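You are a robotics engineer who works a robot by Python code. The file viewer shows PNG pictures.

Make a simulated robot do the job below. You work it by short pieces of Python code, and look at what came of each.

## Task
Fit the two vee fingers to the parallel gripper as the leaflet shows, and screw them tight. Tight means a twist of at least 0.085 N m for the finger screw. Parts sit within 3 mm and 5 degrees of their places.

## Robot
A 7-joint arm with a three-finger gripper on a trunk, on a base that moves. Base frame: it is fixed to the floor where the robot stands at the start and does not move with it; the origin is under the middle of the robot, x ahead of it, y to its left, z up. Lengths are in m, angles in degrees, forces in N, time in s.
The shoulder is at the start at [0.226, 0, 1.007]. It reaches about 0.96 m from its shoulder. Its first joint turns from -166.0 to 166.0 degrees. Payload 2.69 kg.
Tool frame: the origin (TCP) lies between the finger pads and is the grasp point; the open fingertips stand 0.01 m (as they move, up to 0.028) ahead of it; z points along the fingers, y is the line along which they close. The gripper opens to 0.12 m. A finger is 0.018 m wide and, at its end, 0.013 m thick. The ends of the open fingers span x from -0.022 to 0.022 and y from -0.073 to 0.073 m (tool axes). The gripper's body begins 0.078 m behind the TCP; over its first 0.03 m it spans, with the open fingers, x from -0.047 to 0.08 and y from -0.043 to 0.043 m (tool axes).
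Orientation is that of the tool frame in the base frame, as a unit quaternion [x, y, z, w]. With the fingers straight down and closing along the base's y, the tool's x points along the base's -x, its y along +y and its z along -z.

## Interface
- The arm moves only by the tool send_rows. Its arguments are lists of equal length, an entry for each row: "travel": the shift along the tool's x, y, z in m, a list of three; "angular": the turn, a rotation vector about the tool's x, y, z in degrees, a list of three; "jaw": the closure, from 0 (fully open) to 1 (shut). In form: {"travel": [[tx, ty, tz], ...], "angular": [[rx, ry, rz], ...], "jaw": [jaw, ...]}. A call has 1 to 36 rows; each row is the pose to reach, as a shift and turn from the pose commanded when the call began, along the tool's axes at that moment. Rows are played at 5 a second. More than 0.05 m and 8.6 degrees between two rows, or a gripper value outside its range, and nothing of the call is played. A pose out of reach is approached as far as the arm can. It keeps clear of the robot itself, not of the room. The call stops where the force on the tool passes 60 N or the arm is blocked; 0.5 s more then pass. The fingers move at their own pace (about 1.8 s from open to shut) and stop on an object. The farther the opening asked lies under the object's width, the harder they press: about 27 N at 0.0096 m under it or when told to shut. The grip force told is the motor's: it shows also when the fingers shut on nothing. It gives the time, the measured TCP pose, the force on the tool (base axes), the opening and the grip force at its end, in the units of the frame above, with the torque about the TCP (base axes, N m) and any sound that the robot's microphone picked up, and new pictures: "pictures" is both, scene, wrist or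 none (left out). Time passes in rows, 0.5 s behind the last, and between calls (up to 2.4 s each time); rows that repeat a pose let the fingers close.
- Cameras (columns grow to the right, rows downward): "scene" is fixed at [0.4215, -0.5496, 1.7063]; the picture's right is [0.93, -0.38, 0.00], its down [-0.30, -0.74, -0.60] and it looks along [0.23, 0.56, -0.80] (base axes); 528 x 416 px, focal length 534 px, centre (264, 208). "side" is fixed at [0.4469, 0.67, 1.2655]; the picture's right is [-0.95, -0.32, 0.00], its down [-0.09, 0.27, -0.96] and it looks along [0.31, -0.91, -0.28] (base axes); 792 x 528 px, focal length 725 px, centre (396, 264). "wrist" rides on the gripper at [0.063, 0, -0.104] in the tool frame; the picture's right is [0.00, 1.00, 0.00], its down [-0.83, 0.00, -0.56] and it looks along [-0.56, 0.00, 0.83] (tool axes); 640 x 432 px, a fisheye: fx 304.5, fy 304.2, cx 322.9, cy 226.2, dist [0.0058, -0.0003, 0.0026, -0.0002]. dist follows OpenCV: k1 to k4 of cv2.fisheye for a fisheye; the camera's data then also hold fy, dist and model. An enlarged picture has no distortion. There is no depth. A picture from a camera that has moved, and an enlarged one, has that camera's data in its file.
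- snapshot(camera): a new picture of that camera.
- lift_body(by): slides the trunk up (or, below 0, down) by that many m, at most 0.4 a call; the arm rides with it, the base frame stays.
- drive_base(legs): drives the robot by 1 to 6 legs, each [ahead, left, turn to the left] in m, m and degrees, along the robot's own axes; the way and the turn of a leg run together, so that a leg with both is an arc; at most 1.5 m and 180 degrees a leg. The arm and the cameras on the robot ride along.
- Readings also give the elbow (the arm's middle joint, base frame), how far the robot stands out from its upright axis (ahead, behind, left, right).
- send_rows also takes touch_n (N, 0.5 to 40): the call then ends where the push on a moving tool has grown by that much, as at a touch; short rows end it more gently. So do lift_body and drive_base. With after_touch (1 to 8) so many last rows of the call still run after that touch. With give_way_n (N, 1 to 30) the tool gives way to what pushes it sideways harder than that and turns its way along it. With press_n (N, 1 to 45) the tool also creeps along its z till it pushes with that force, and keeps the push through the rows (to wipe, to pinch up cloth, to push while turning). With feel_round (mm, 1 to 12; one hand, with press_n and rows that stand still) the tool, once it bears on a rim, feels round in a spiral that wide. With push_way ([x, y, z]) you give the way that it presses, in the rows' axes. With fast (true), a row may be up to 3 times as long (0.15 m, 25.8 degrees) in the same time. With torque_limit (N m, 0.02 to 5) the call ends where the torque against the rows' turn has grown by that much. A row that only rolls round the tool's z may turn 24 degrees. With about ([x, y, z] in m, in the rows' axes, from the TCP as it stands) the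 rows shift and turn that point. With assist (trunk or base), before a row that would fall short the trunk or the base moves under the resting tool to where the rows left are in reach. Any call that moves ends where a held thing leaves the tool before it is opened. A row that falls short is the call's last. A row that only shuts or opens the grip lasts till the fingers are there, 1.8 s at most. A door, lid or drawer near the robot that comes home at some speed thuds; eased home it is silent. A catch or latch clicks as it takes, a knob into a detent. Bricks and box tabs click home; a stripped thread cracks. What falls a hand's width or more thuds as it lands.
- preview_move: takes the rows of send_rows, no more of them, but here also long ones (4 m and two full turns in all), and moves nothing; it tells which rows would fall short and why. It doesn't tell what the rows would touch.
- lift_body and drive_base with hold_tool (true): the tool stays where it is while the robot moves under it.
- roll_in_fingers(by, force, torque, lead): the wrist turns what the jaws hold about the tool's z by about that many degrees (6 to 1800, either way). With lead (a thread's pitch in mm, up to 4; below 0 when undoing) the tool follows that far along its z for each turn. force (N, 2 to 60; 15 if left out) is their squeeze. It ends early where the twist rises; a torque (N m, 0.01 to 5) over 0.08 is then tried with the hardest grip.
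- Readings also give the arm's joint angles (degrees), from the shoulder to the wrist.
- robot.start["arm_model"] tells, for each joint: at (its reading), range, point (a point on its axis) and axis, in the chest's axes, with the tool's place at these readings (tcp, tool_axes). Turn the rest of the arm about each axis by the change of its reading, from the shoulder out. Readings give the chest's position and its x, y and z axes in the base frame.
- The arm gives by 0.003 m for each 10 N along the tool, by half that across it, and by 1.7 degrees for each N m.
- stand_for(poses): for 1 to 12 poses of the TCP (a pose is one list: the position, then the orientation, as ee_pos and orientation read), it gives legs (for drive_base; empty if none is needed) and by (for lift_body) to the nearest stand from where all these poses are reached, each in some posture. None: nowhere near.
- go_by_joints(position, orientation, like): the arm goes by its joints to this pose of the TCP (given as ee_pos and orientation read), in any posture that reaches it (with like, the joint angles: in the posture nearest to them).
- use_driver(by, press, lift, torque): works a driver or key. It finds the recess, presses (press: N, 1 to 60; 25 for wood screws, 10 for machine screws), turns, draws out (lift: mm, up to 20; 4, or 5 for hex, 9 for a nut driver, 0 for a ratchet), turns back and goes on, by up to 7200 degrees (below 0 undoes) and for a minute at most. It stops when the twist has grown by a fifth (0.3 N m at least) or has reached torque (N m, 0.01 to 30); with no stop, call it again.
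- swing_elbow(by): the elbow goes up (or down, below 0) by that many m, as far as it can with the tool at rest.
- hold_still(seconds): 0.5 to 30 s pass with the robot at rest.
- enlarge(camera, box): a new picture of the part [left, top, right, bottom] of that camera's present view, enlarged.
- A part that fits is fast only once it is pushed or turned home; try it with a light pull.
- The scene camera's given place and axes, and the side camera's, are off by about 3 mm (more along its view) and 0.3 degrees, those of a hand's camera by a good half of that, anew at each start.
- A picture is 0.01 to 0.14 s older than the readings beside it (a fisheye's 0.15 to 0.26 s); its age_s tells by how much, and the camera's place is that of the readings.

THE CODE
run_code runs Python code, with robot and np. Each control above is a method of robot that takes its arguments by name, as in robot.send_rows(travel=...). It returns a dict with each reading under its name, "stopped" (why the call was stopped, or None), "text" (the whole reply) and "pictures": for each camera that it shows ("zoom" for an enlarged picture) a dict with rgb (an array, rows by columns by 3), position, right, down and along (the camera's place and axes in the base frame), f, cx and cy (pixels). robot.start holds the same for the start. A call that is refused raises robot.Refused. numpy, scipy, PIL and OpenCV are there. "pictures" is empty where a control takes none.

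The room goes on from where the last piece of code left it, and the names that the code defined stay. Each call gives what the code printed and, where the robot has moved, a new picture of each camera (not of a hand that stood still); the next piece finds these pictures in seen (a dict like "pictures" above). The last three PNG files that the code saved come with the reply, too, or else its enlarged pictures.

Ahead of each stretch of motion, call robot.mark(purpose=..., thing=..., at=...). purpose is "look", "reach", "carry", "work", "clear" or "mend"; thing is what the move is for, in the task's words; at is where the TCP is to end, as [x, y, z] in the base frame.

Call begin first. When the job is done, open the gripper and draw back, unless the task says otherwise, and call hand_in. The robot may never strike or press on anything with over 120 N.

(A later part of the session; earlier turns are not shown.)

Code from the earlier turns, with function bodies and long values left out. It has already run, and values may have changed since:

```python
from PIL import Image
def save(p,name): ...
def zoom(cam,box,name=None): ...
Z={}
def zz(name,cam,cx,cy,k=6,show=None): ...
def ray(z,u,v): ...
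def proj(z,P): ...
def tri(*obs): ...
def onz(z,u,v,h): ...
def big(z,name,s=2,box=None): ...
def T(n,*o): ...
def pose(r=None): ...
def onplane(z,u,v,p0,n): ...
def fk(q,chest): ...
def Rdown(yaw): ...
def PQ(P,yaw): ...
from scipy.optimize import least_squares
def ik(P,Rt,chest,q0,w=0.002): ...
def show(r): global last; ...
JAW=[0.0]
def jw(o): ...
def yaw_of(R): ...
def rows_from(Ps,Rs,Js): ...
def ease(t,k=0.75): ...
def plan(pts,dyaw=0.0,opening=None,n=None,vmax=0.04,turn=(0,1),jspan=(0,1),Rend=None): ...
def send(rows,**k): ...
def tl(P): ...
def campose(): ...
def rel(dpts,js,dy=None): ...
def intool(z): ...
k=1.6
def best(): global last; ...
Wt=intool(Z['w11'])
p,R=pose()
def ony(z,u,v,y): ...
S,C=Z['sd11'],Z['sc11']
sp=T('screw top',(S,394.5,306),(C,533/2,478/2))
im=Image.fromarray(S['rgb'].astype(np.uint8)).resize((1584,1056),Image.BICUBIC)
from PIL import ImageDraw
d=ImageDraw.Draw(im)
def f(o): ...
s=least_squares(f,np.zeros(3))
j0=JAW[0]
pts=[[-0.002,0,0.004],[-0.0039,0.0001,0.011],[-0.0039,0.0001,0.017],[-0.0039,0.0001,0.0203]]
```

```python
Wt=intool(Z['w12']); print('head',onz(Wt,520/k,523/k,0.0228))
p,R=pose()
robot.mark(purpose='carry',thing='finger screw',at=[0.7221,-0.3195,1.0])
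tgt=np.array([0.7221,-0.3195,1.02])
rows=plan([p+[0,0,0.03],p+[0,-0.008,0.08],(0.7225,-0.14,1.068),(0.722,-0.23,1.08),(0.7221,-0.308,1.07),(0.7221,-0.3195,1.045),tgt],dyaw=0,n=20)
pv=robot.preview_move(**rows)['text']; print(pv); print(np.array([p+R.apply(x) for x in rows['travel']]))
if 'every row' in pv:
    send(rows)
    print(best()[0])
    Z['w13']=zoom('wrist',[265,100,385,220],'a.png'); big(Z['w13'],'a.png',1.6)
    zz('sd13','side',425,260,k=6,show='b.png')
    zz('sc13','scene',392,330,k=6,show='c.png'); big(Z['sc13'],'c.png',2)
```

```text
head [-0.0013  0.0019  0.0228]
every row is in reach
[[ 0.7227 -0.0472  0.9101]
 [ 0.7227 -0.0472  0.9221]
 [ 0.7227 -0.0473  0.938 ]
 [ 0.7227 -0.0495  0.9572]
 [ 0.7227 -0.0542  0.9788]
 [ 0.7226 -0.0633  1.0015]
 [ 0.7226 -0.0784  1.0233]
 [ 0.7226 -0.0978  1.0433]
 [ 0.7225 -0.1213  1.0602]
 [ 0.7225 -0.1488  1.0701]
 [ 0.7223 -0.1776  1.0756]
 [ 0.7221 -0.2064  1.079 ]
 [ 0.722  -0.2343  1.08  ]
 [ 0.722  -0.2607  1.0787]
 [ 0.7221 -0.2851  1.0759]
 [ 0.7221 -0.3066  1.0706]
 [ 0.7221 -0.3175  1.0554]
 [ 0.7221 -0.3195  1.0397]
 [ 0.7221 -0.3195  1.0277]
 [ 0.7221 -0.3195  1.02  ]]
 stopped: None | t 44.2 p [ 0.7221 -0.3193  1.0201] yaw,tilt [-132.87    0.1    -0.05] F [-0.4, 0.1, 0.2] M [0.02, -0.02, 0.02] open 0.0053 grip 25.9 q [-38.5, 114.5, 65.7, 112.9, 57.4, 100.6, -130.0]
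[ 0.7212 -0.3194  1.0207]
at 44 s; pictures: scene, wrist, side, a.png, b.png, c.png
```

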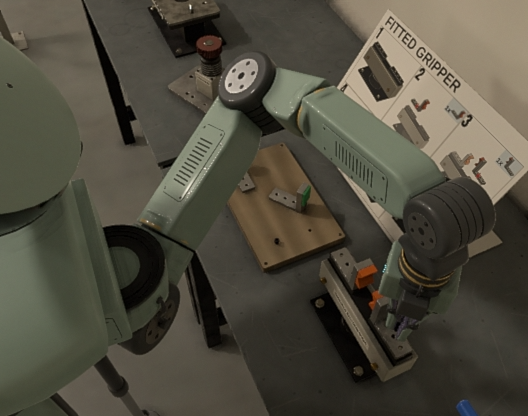

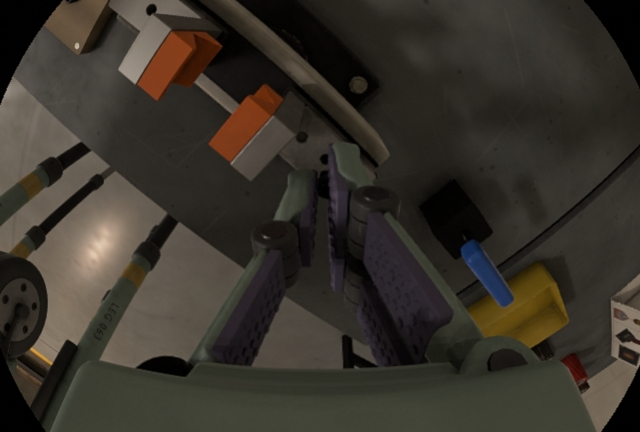

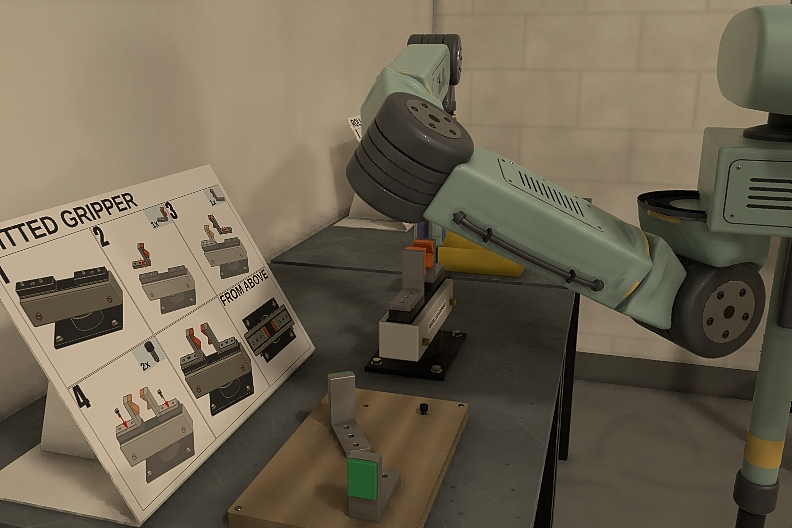

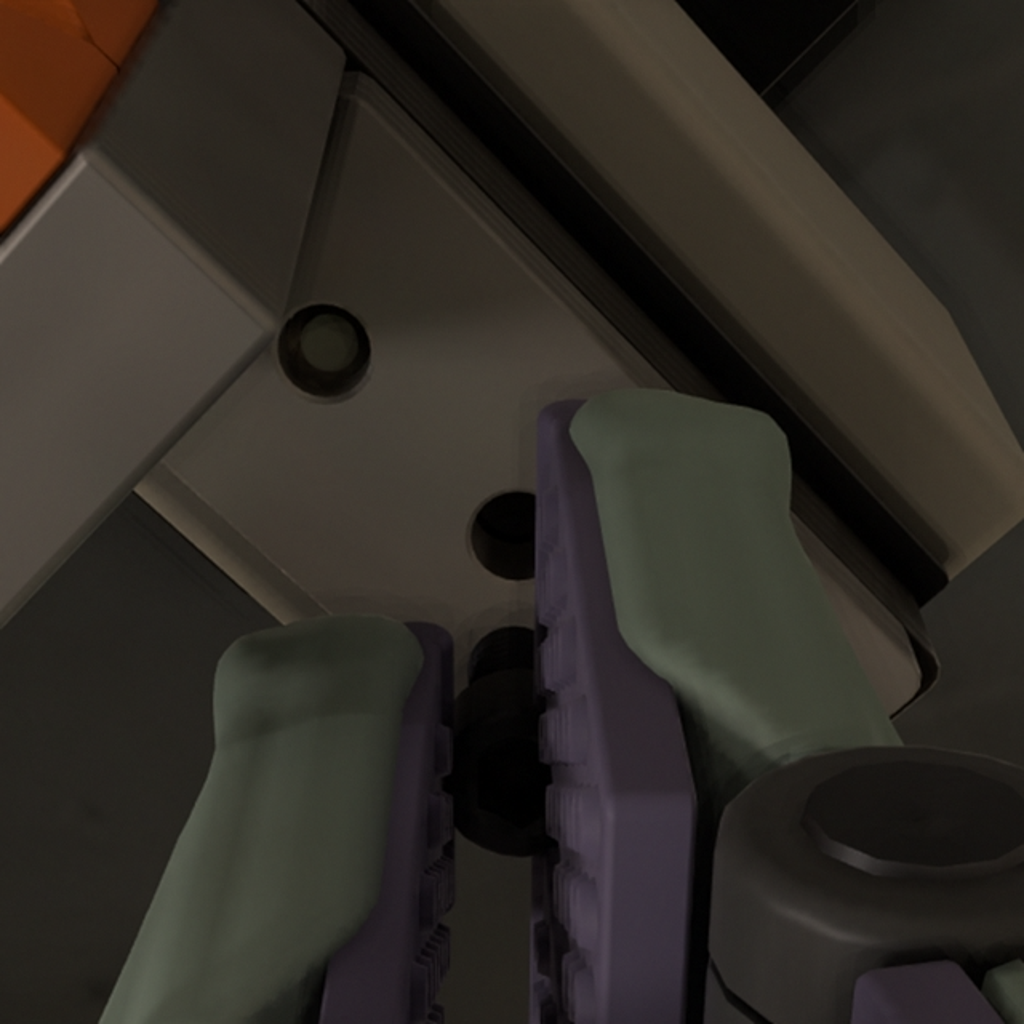

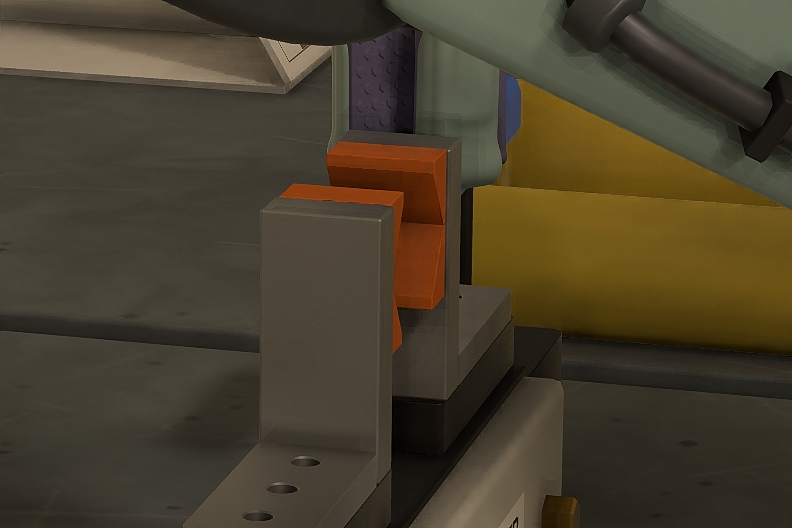

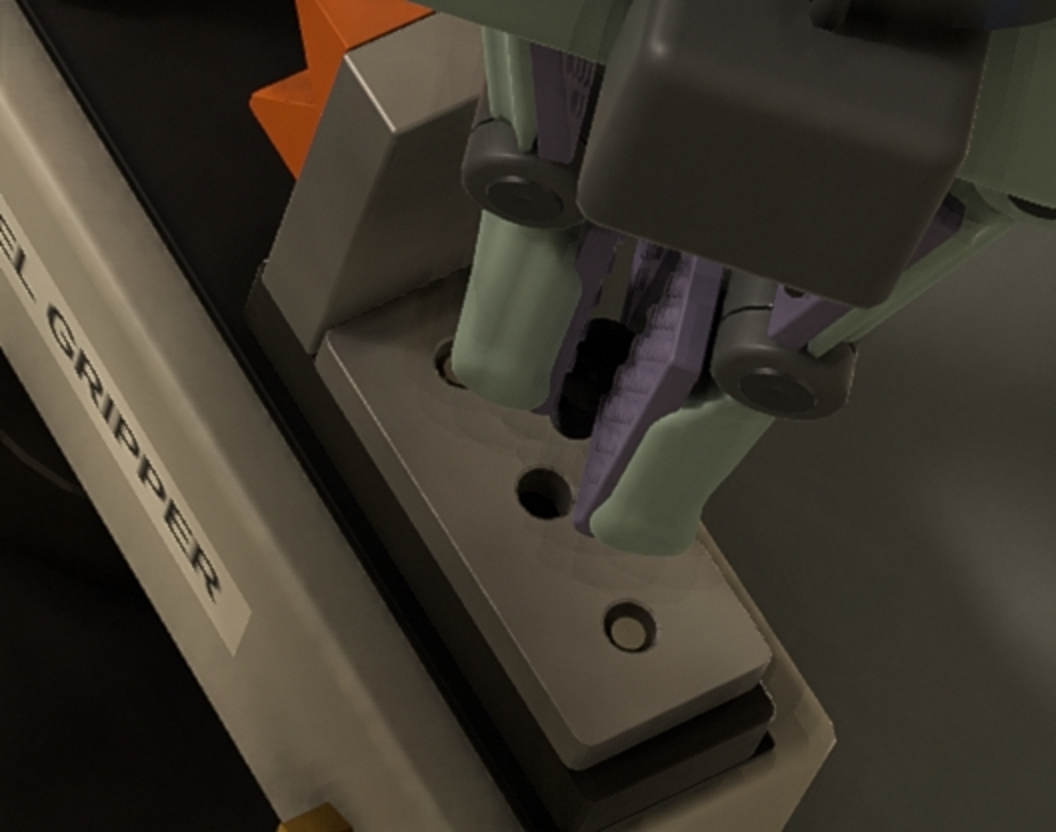

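```python
def bright(z,name,s=2,box=None,g=0.5):
    a=(np.asarray(z['rgb'])/255.)**g*255
    big(dict(rgb=a),name,s,box)
Z['w13b']=zoom('wrist',[295,140,355,200]); bright(Z['w13b'],'a.png',1.6)
bright(Z['sc13'],'b.png',6,box=(230,140,350,280))
Wt=intool(Z['w13'])
zf=1.0207-0.9576-0.0005
for h in (zf-0.001,zf,zf+0.001):
    a,b=onz(Wt,325/k,353/k,h),onz(Wt,517/k,536/k,h); print(h,a,b,np.linalg.norm(a-b))
print('head',onz(Wt,518/k,783/k,0.0228))
```

```text
0.06159999999999993 [ 0.0119 -0.0113  0.0616] [-0.0013  0.0021  0.0616] 0.018775895177715413
0.06259999999999993 [ 0.0115 -0.0114  0.0626] [-0.0017  0.0021  0.0626] 0.01888927618724268
0.06359999999999993 [ 0.0112 -0.0114  0.0636] [-0.0021  0.0021  0.0636] 0.019002657196769954
head [-0.0014  0.0018  0.0228]
at 44 s; pictures: a.png, b.png
```

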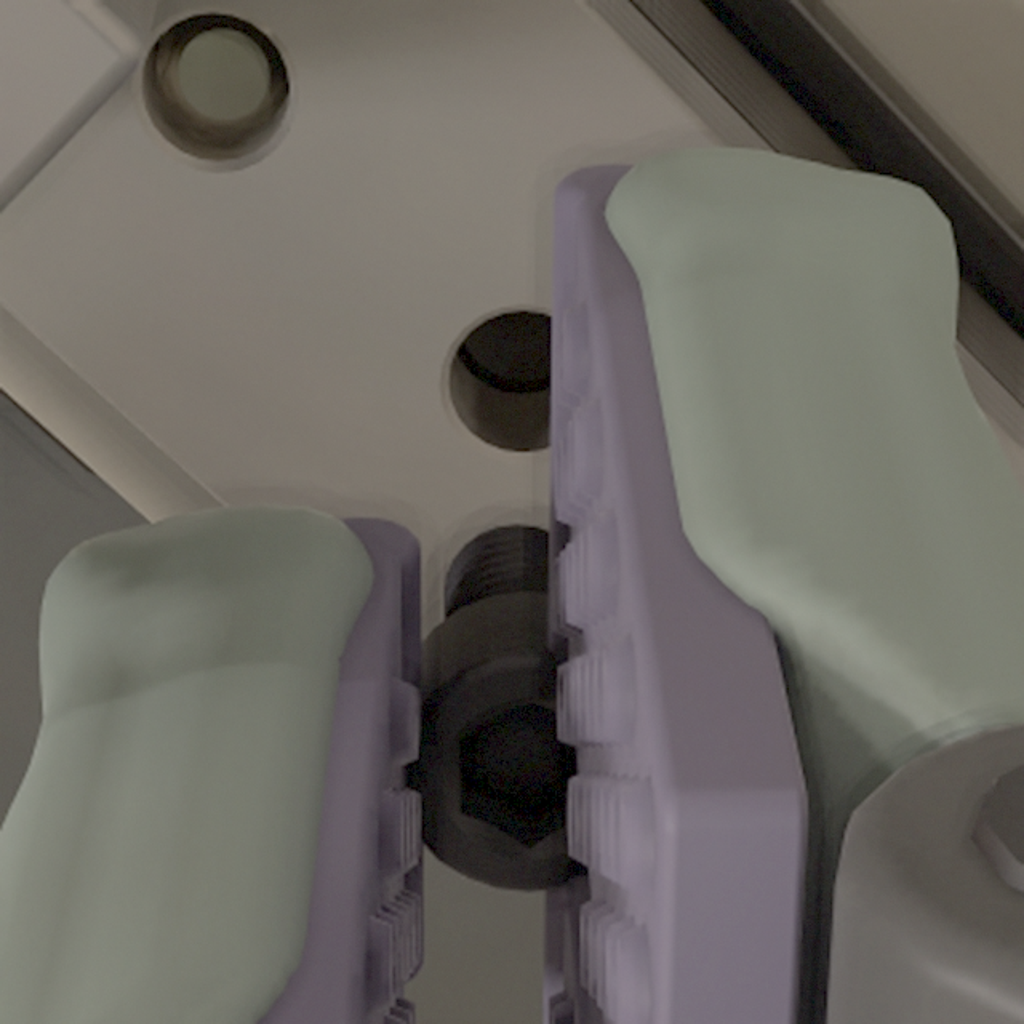

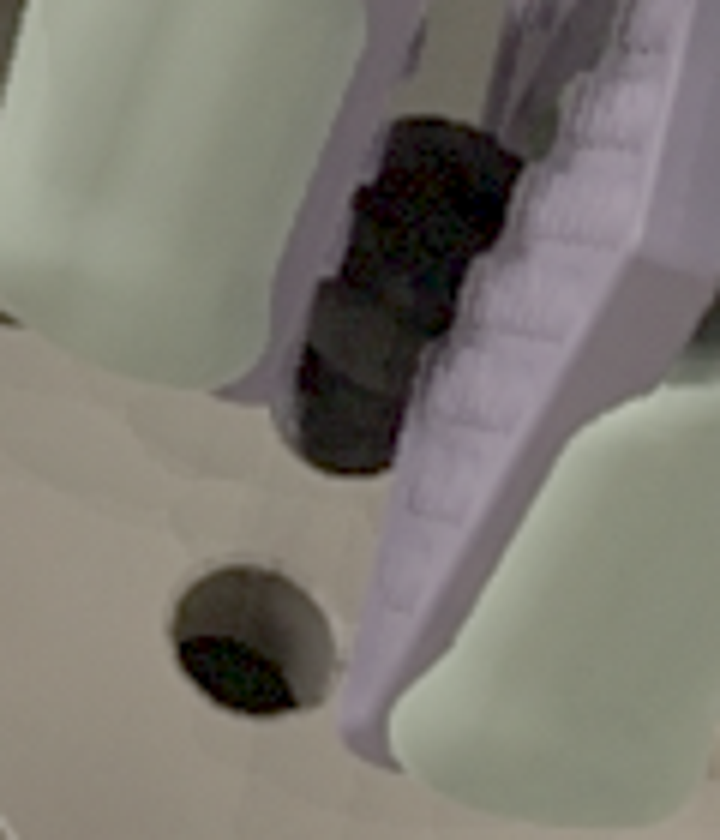

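```python
Wb=intool(Z['w13b']); C=Z['sc13']
def onx(z,u,v,x): return onplane(z,u,v,np.array([x,0,0]),np.array([1.,0,0]))
print('tip edge',onx(Wb,523/k,526/k,0.0014),'head bottom edge',onx(Wb,523/k,591/k,0.0034),'left edge',onz(Wb,446/k,600/k,0.042))
hc=onz(C,230+253/6,140+639/6,0.9576); print('hole',hc)
for h in (0.974,0.976,0.978,0.980): print(h,onz(C,230+358/6,140+412/6,h)-hc)
```

```text
tip edge [0.0014 0.0019 0.039 ] head bottom edge [0.0034 0.0018 0.0283] left edge [-0.0032 -0.0012  0.042 ]
hole [ 0.7237 -0.3204  0.9576]
0.974 [0.0024 0.0019 0.0164]
0.976 [0.0016 0.0013 0.0184]
0.978 [0.0007 0.0006 0.0204]
0.98 [-0.0001  0.      0.0224]
at 44 s; pictures: none, as the robot has not moved
```

```python
zs=[0.005,0.010,0.015,0.019,0.022,0.0245,0.027,0.029,0.0305,0.032,0.0335]
r=send(rel([[-0.0002,0.0002,z] for z in zs],[JAW[0]]*len(zs)),touch_n=3)
print(best()[0])
Z['w14']=zoom('wrist',[275,130,375,230]); bright(Z['w14'],'a.png',1.6,g=0.6)
zz('sc14','scene',392,330,k=6); bright(Z['sc14'],'c.png',2,g=0.7)
```

```text
time_s: 46.6 stopped: stopped in row 10: the force on the tool changed by as much as was asked; the commanded pose now lies on the row's line, as far along as the tool got | t 46.6 p [ 0.7212 -0.3199  0.9922] yaw,tilt [-132.87    0.     -0.  ] F [-0.5, -0.7, 0.2] M [0.01, -0.02, 0.01] open 0.0053 grip 25.7 q [-38.9, 113.0, 68.3, 115.9, 59.7, 97.8, -130.8]
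[ 0.7215 -0.3204  0.9918]
at 47 s; pictures: scene, wrist, side, a.png, c.png
```

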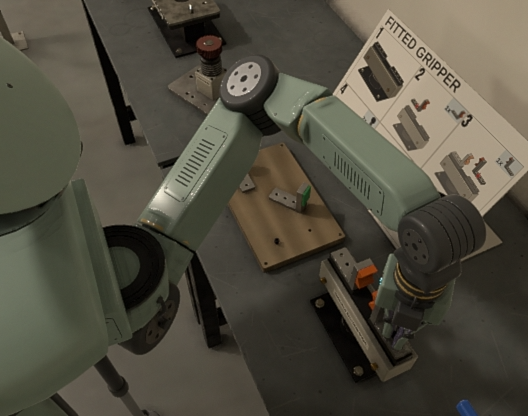

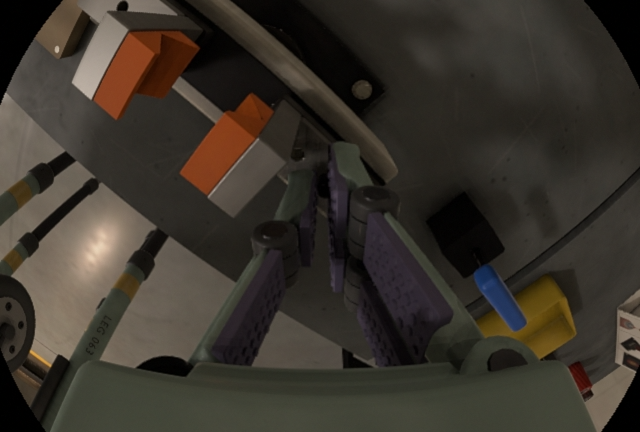

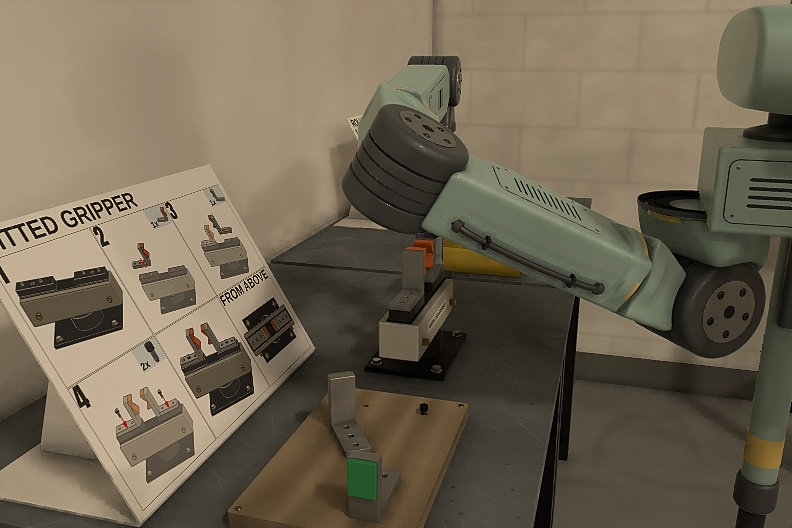

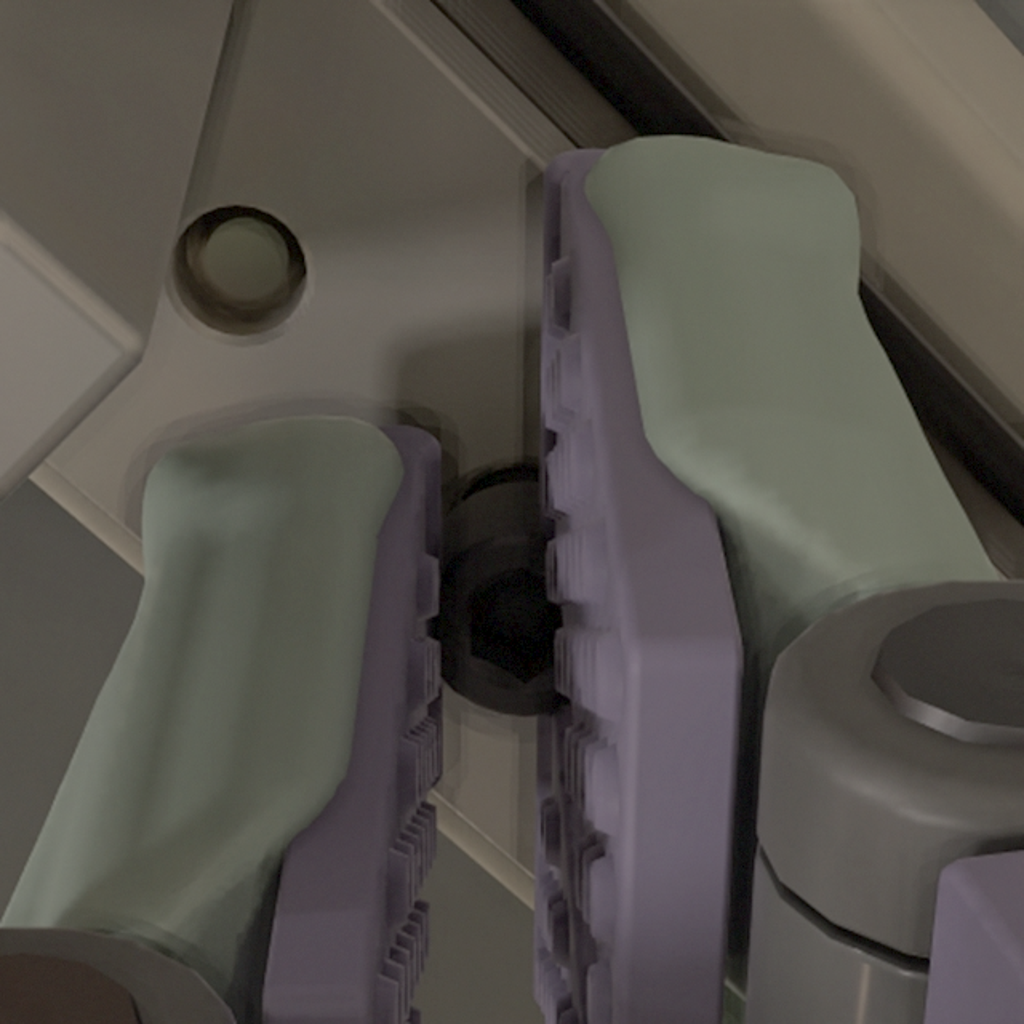

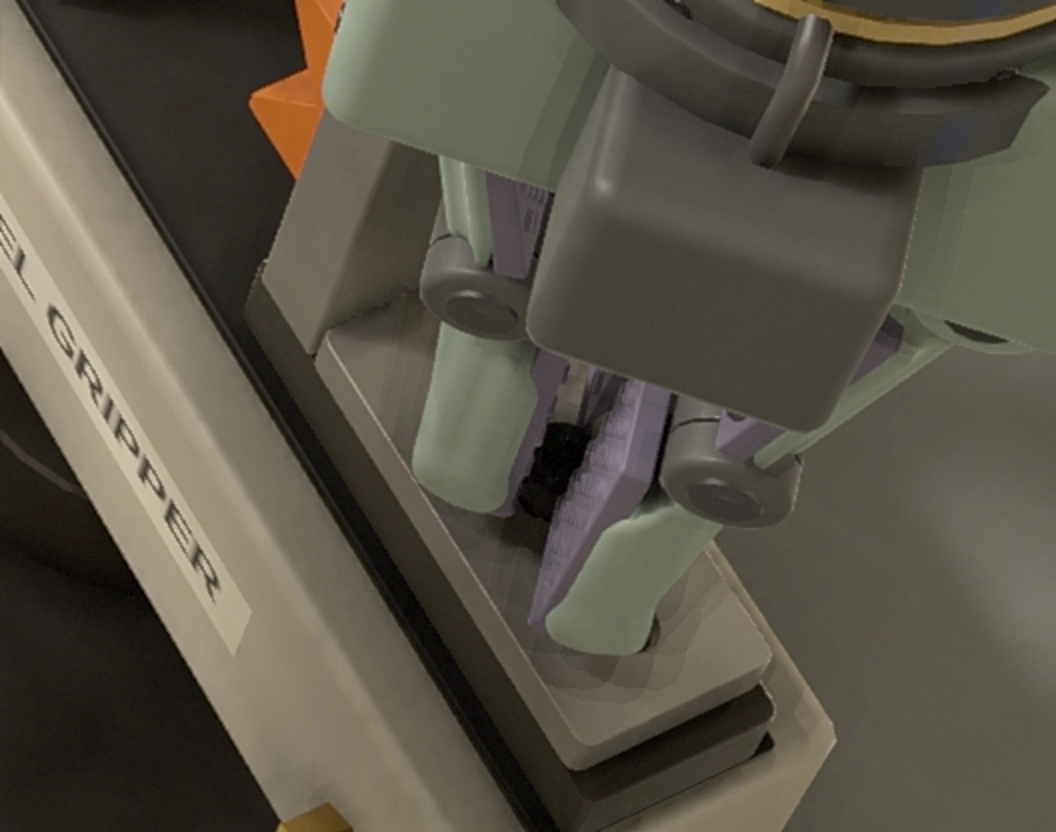

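```python
robot.mark(purpose='work',thing='finger screw',at=[0.7215,-0.3204,0.987])
AB=[0,0.002,0]
def stroke(deg,n,dz=0.0,jaw=None,k=0.4,**kw):
    t=ease(np.arange(1,n+1)/n,k)
    rows=dict(travel=[[0,0,float(dz*a)] for a in t],angular=[[0,0,float(deg*a)] for a in t],jaw=[JAW[0] if jaw is None else jaw]*n)
    return send(rows,about=AB,**kw)
r=stroke(130,9,press_n=3,torque_limit=0.1); print(r['text'])
print(best()[0])
Z['w15']=zoom('wrist',[275,130,375,230]); bright(Z['w15'],'a.png',1.6,g=0.6)
zz('sc15','scene',392,330,k=6); bright(Z['sc15'],'c.png',2,g=0.7)
```

```text
stopped: None | t 48.9 p [ 0.7257 -0.321   0.9921] yaw,tilt [96.65  0.08 -0.09] F [-0.1, -1.7, 2.4] M [-0.04, -0.03, 0.0] open 0.0053 grip 25.8 q [-29.5, 95.0, 58.1, 115.4, 70.1, 115.8, -8.8]
time_s: 48.9
ee_pos: [0.7257, -0.321, 0.9921]
orientation: [0.747, -0.665, 0.0, 0.001]
ft_force: [-0.1, -1.7, 2.4]
moment: [-0.04, -0.03, 0.0]
opening: 0.0053
grip_force: 25.8
joint angles: [-29.5, 95.0, 58.1, 115.4, 70.1, 115.8, -8.8]
elbow: [0.7036, -0.0004, 1.0575]
joints allow a turn about the tool's z of: [180.0, -170.0]
trunk travel left (down, up): [-0.585, 0.028]
robot x, y, heading: [0.1518, -0.1513, 0.2]
stands out: [0.639, 0.306, 0.306, 0.306]
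chest position: [0.2785, -0.1519, 1.0082]
chest axes: [[1.0, 0.0, 0.0002], [0.0, 1.0, 0.0], [-0.0002, 0.0, 1.0]]
[ 0.7254 -0.3218  0.9915]
at 49 s; pictures: scene, wrist, side, a.png, c.png
```

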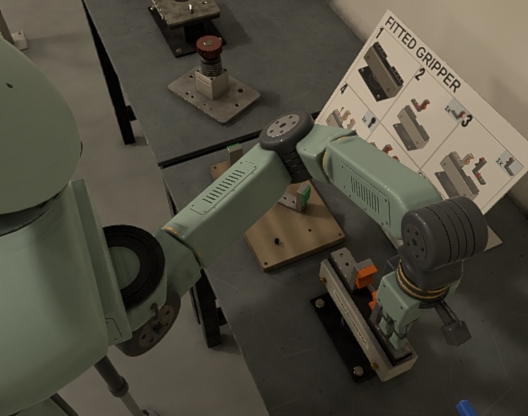

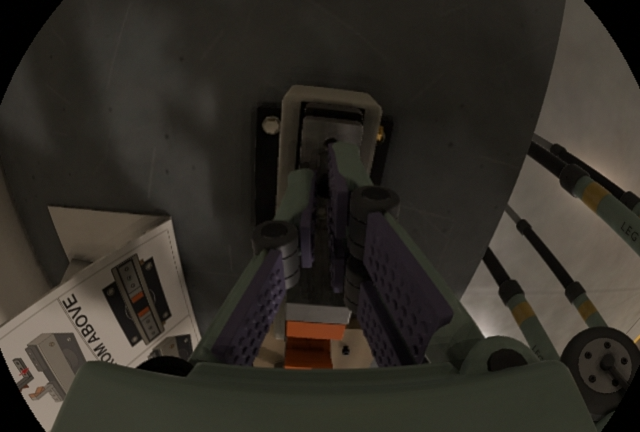

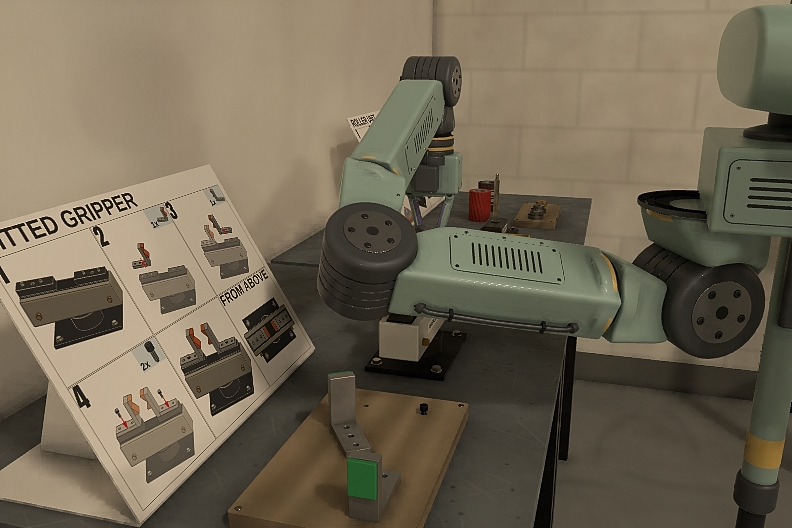

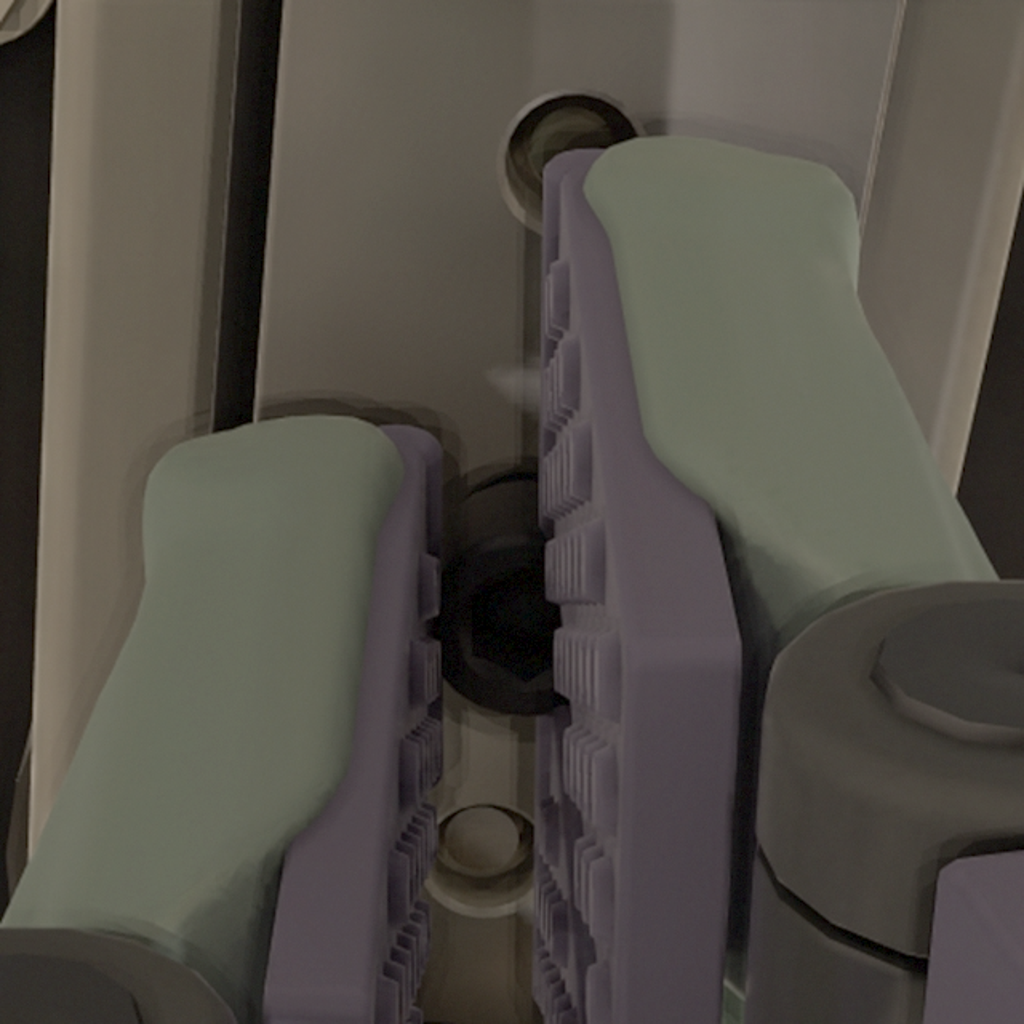

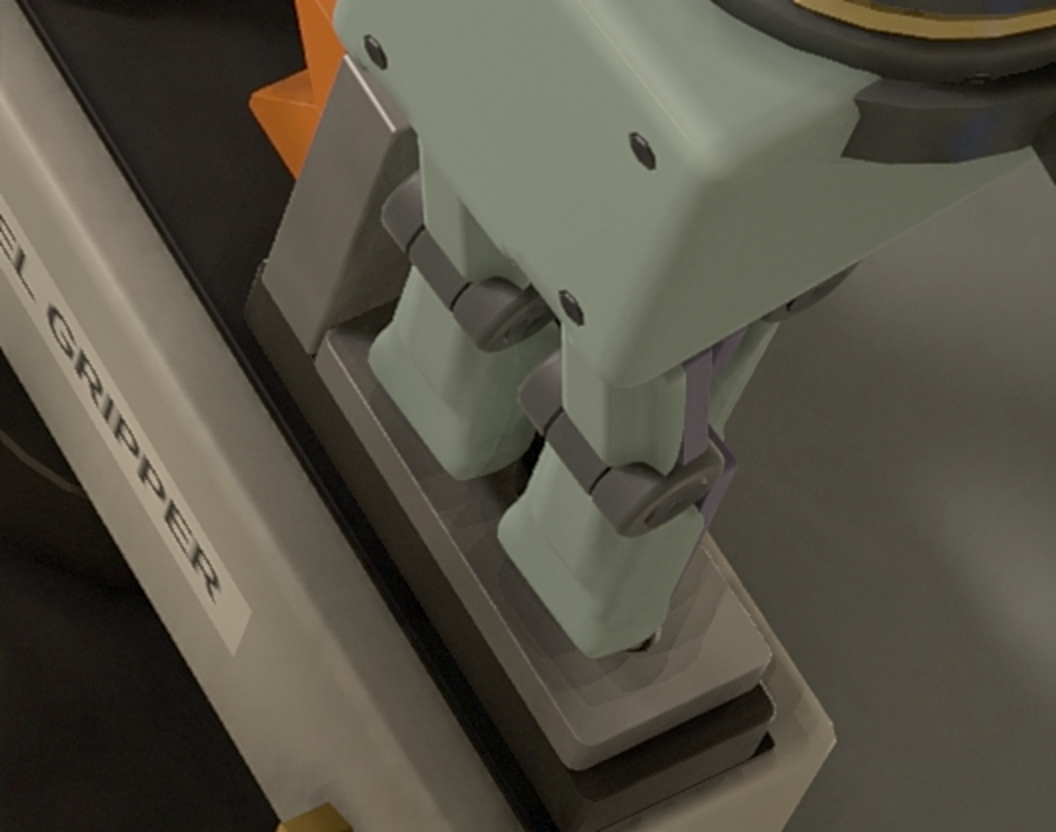

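```python
JO,JC=jw(0.0135),jw(0.002)
def back(deg,n=7,dz=0.0):
    t=ease(np.arange(1,n+1)/n,0.3)
    rows=dict(travel=[[0,0,0]]+[[0,0,float(dz*a)] for a in t]+[[0,0,dz]],angular=[[0,0,0]]+[[0,0,float(-deg*a)] for a in t]+[[0,0,-deg]],jaw=[JO]*(n+1)+[JC])
    return send(rows,about=AB)
r=back(140); print(r['elbow'])
r=stroke(140,7,dz=0.00039,k=0.3,torque_limit=0.1); print(r['elbow'])
print(best()[0])
Z['w16']=zoom('wrist',[275,130,375,230]); bright(Z['w16'],'a.png',1.6,g=0.6)
```

```text
stopped: None | t 51.9 p [ 0.7219 -0.3198  0.9906] yaw,tilt [-122.61   -0.06   -0.1 ] F [1.7, -0.9, 0.5] M [-0.01, 0.0, -0.04] open 0.0058 grip 26.0 q [-39.1, 113.3, 68.5, 116.1, 59.6, 97.2, -140.8]
[0.6512, 0.0268, 1.1648]
 stopped: None | t 53.7 p [ 0.7253 -0.322   0.9906] yaw,tilt [97.06  0.24 -0.1 ] F [0.2, -1.3, 0.4] M [-0.01, 0.02, 0.0] open 0.005 grip 26.0 q [-35.9, 107.0, 65.5, 115.3, 63.3, 103.5, -3.3]
[0.673, 0.0205, 1.1285]
[ 0.7248 -0.3213  0.9905]
at 54 s; pictures: scene, wrist, side, a.png
```

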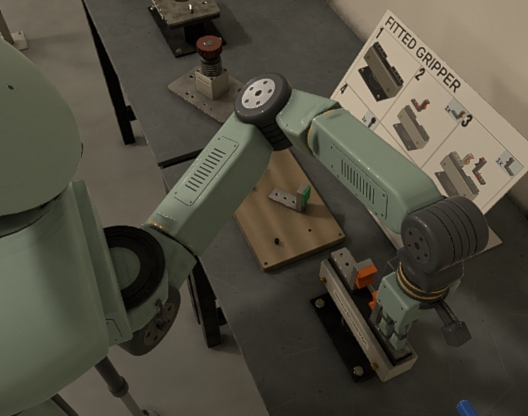

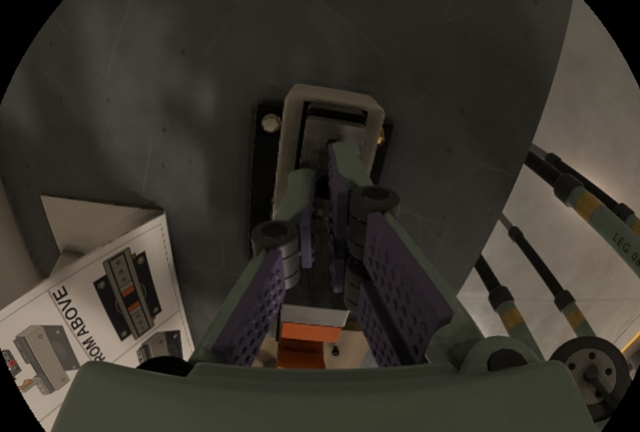

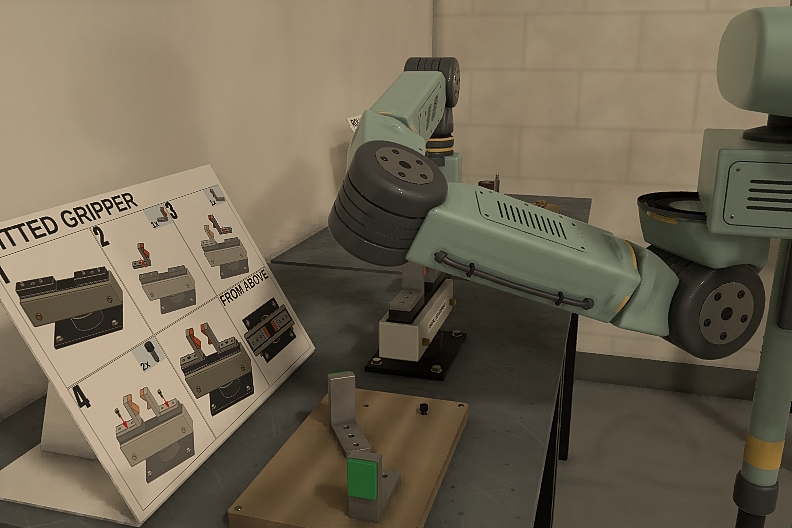

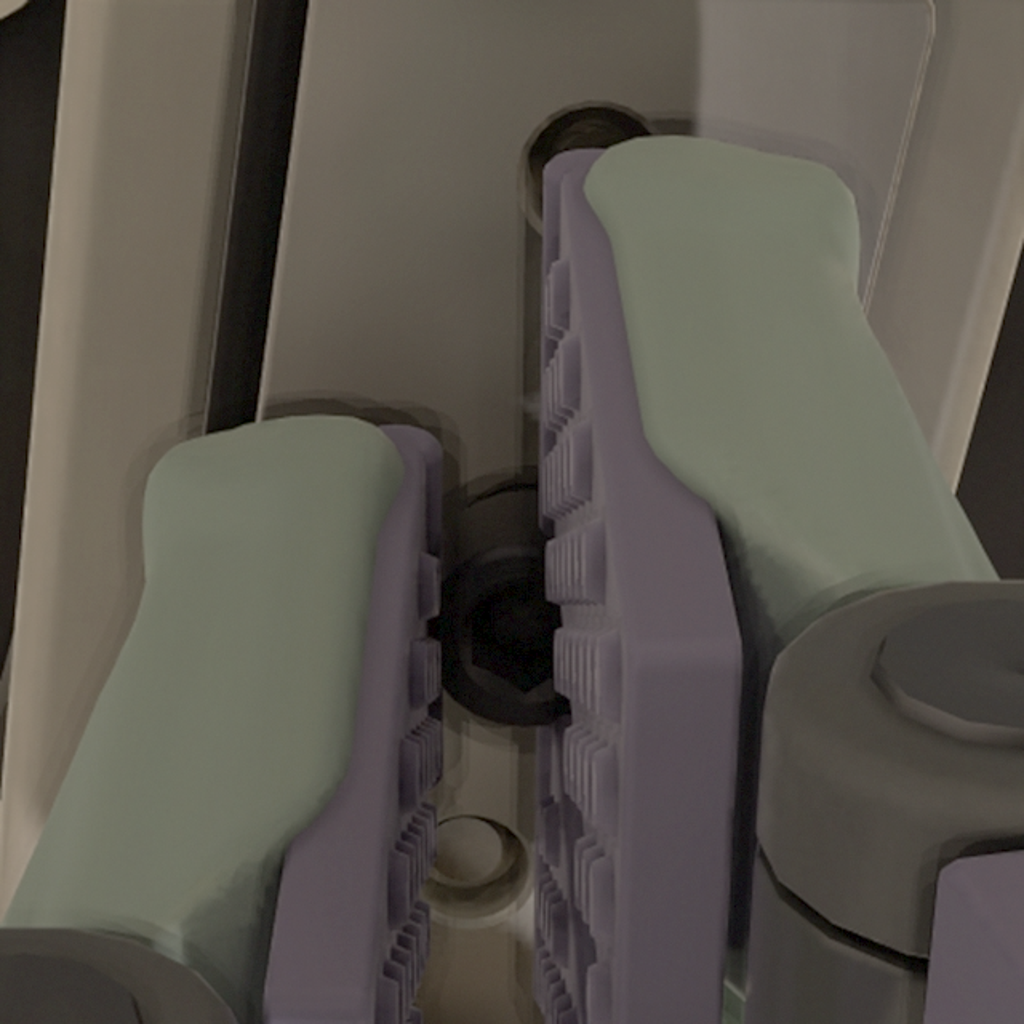

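```python
def stroke2(deg,n=7,pre=0.0007,**kw):
    t=ease(np.arange(1,n+1)/n,0.3)
    rows=dict(travel=[[0,0,float(pre+0.001*deg/360*a)] for a in t],angular=[[0,0,float(deg*a)] for a in t],jaw=[JC]*n)
    return send(rows,about=AB,**kw)
ims=[]
def grab():
    z=zz('tmp','scene',392,330,k=6); a=(np.asarray(z['rgb'])/255.)**0.5*255
    w=zoom('wrist',[295,155,355,215]); b=(np.asarray(w['rgb'])/255.)**0.5*255
    A_=Image.fromarray(a.astype(np.uint8)).crop((240,185,320,285)).resize((400,500),Image.BICUBIC)
    B_=Image.fromarray(b.astype(np.uint8)).crop((120,70,520,570))
    ims.append((A_,B_,z,w))
def sheet(name,sel):
    im=Image.new('RGB',(400*len(sel),1000))
    for i,s in enumerate(sel): im.paste(s[0],(400*i,0)); im.paste(s[1],(400*i,500))
    im.save(name)
back(140,dz=-0.0014); grab()
stroke2(140,torque_limit=0.1)
back(140,dz=-0.0007); grab()
stroke2(140,torque_limit=0.1)
back(140,dz=-0.0007); grab()
sheet('a.png',ims)
```

```text
stopped: None | t 56.7 p [ 0.7219 -0.3206  0.991 ] yaw,tilt [-122.61    0.05   -0.16] F [2.1, -1.5, 0.6] M [-0.05, -0.01, -0.02] open 0.0062 grip 26.2 q [-38.9, 112.7, 68.3, 116.2, 60.1, 97.7, -141.2]
 stopped: None | t 58.6 p [ 0.724  -0.3213  0.9904] yaw,tilt [97.29 -0.01 -0.16] F [-0.3, -0.7, 1.9] M [-0.01, 0.0, 0.04] open 0.0054 grip 25.9 q [-36.0, 106.8, 65.3, 115.3, 63.4, 103.5, -3.6]
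 stopped: None | t 61.5 p [ 0.722  -0.3208  0.99  ] yaw,tilt [-122.51   -0.21   -0.15] F [2.8, -2.5, -0.6] M [-0.06, -0.01, -0.01] open 0.0077 grip 26.6 q [-38.8, 112.4, 68.1, 116.1, 60.2, 97.9, -141.3]
 stopped: None | t 63.4 p [ 0.7255 -0.3217  0.9905] yaw,tilt [97.06  0.32 -0.02] F [-3.3, 0.3, 0.5] M [-0.05, 0.07, 0.0] open 0.0061 grip 26.3 q [-36.7, 108.4, 66.5, 115.3, 62.5, 101.9, -2.6]
 stopped: None | t 66.3 p [ 0.7215 -0.3212  0.9906] yaw,tilt [-122.61   -0.06   -0.1 ] F [0.5, -3.0, 0.0] M [-0.07, 0.0, -0.01] open 0.0056 grip 25.8 q [-39.4, 113.9, 68.8, 116.0, 59.2, 96.7, -140.4]
at 66 s; pictures: scene, wrist, side, a.png
```

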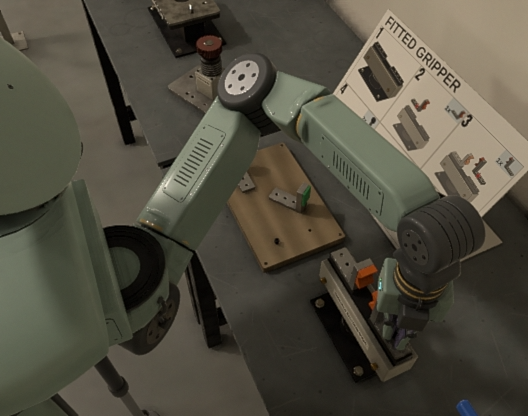

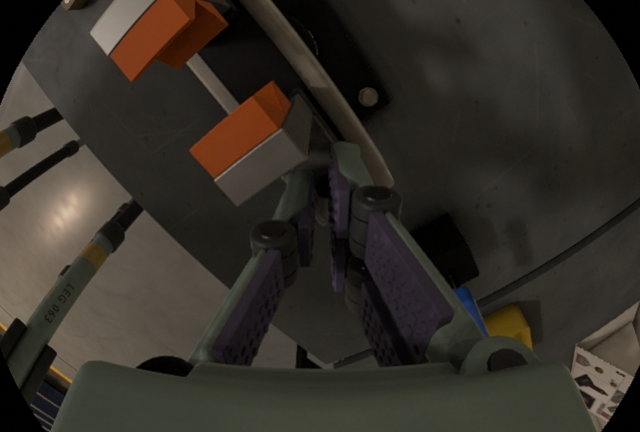

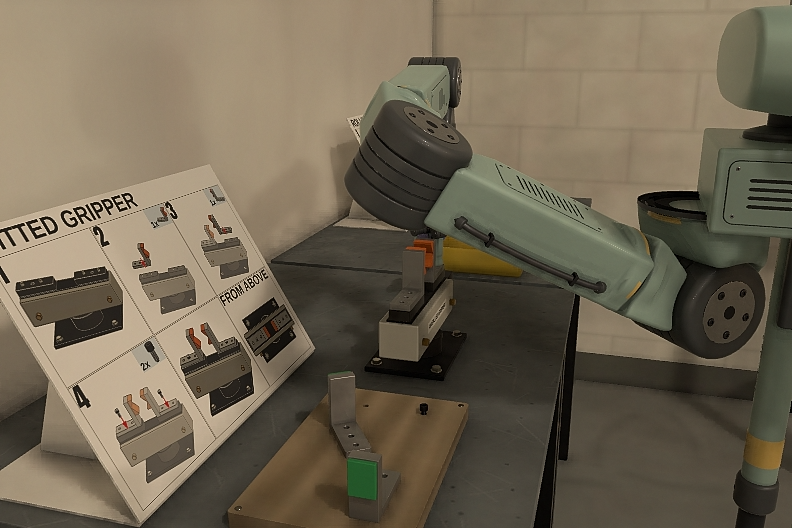

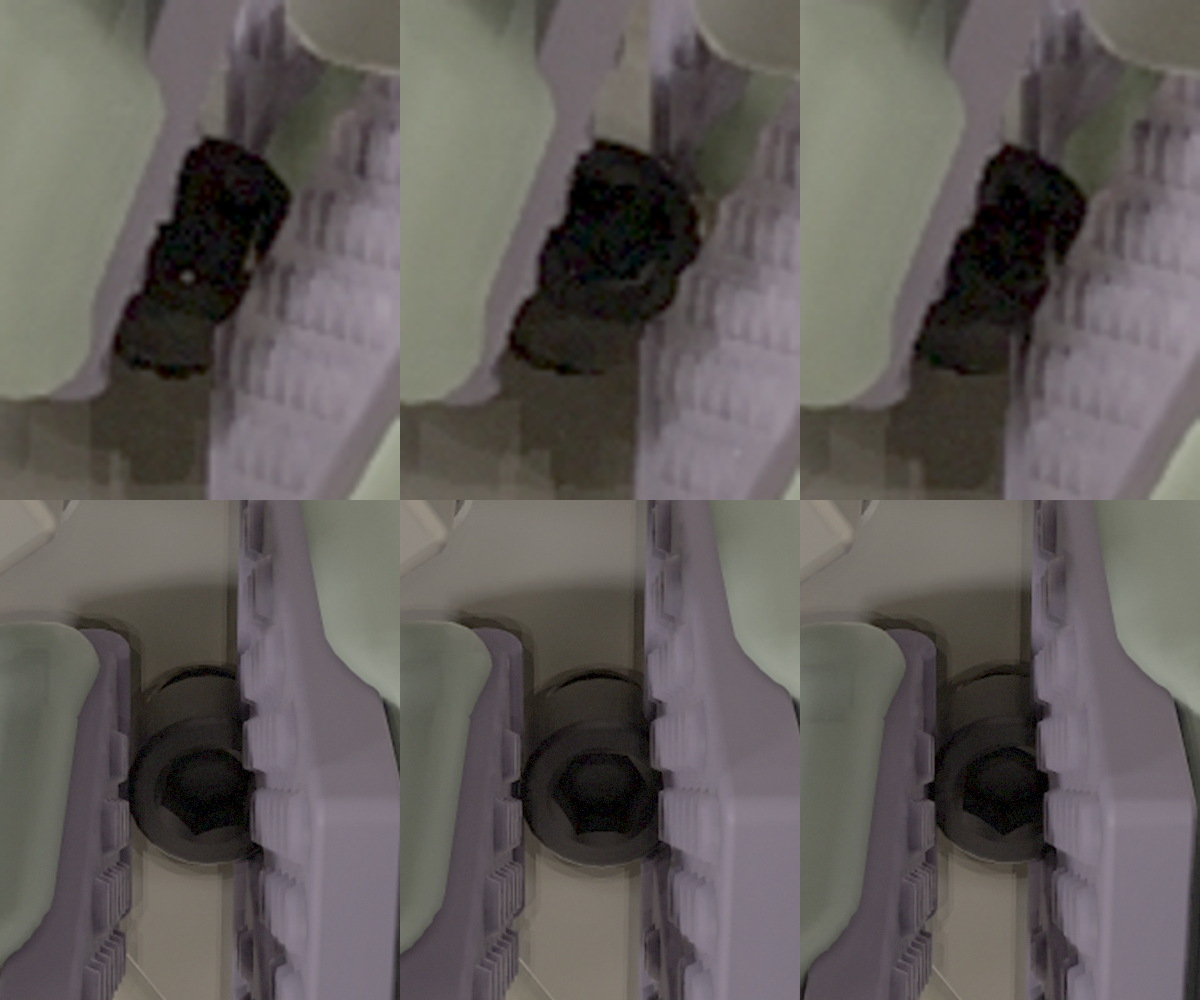

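```python
def overlay(z,cen,hs,name,box,s=8,r=0.0048):
    out=[]
    for h in hs:
        a=(np.asarray(z['rgb'])/255.)**0.45*255
        im=Image.fromarray(a.astype(np.uint8)).crop(box).resize(((box[2]-box[0])*s,(box[3]-box[1])*s),Image.BICUBIC); d=ImageDraw.Draw(im)
        th=np.linspace(0,2*np.pi,60)
        for dz,c in ((0.0057,'red'),(0.0003,'yellow')):
            q=(proj(z,np.c_[cen[0]+r*np.cos(th),cen[1]+r*np.sin(th),np.full(60,cen[2]+h+dz)])-box[:2])*s
            d.line([tuple(x) for x in q],fill=c,width=1)
        d.text((5,5),str(h),fill='white'); out.append(im)
    W_=out[0].width; im=Image.new('RGB',(W_*len(out),out[0].height))
    for i,o in enumerate(out): im.paste(o,(W_*i,0))
    im.save(name)
overlay(ims[1][2],hc,[0.0025,0.0035,0.0045],'a.png',(255,203,310,268))
```

```text
at 66 s; pictures: a.png
```

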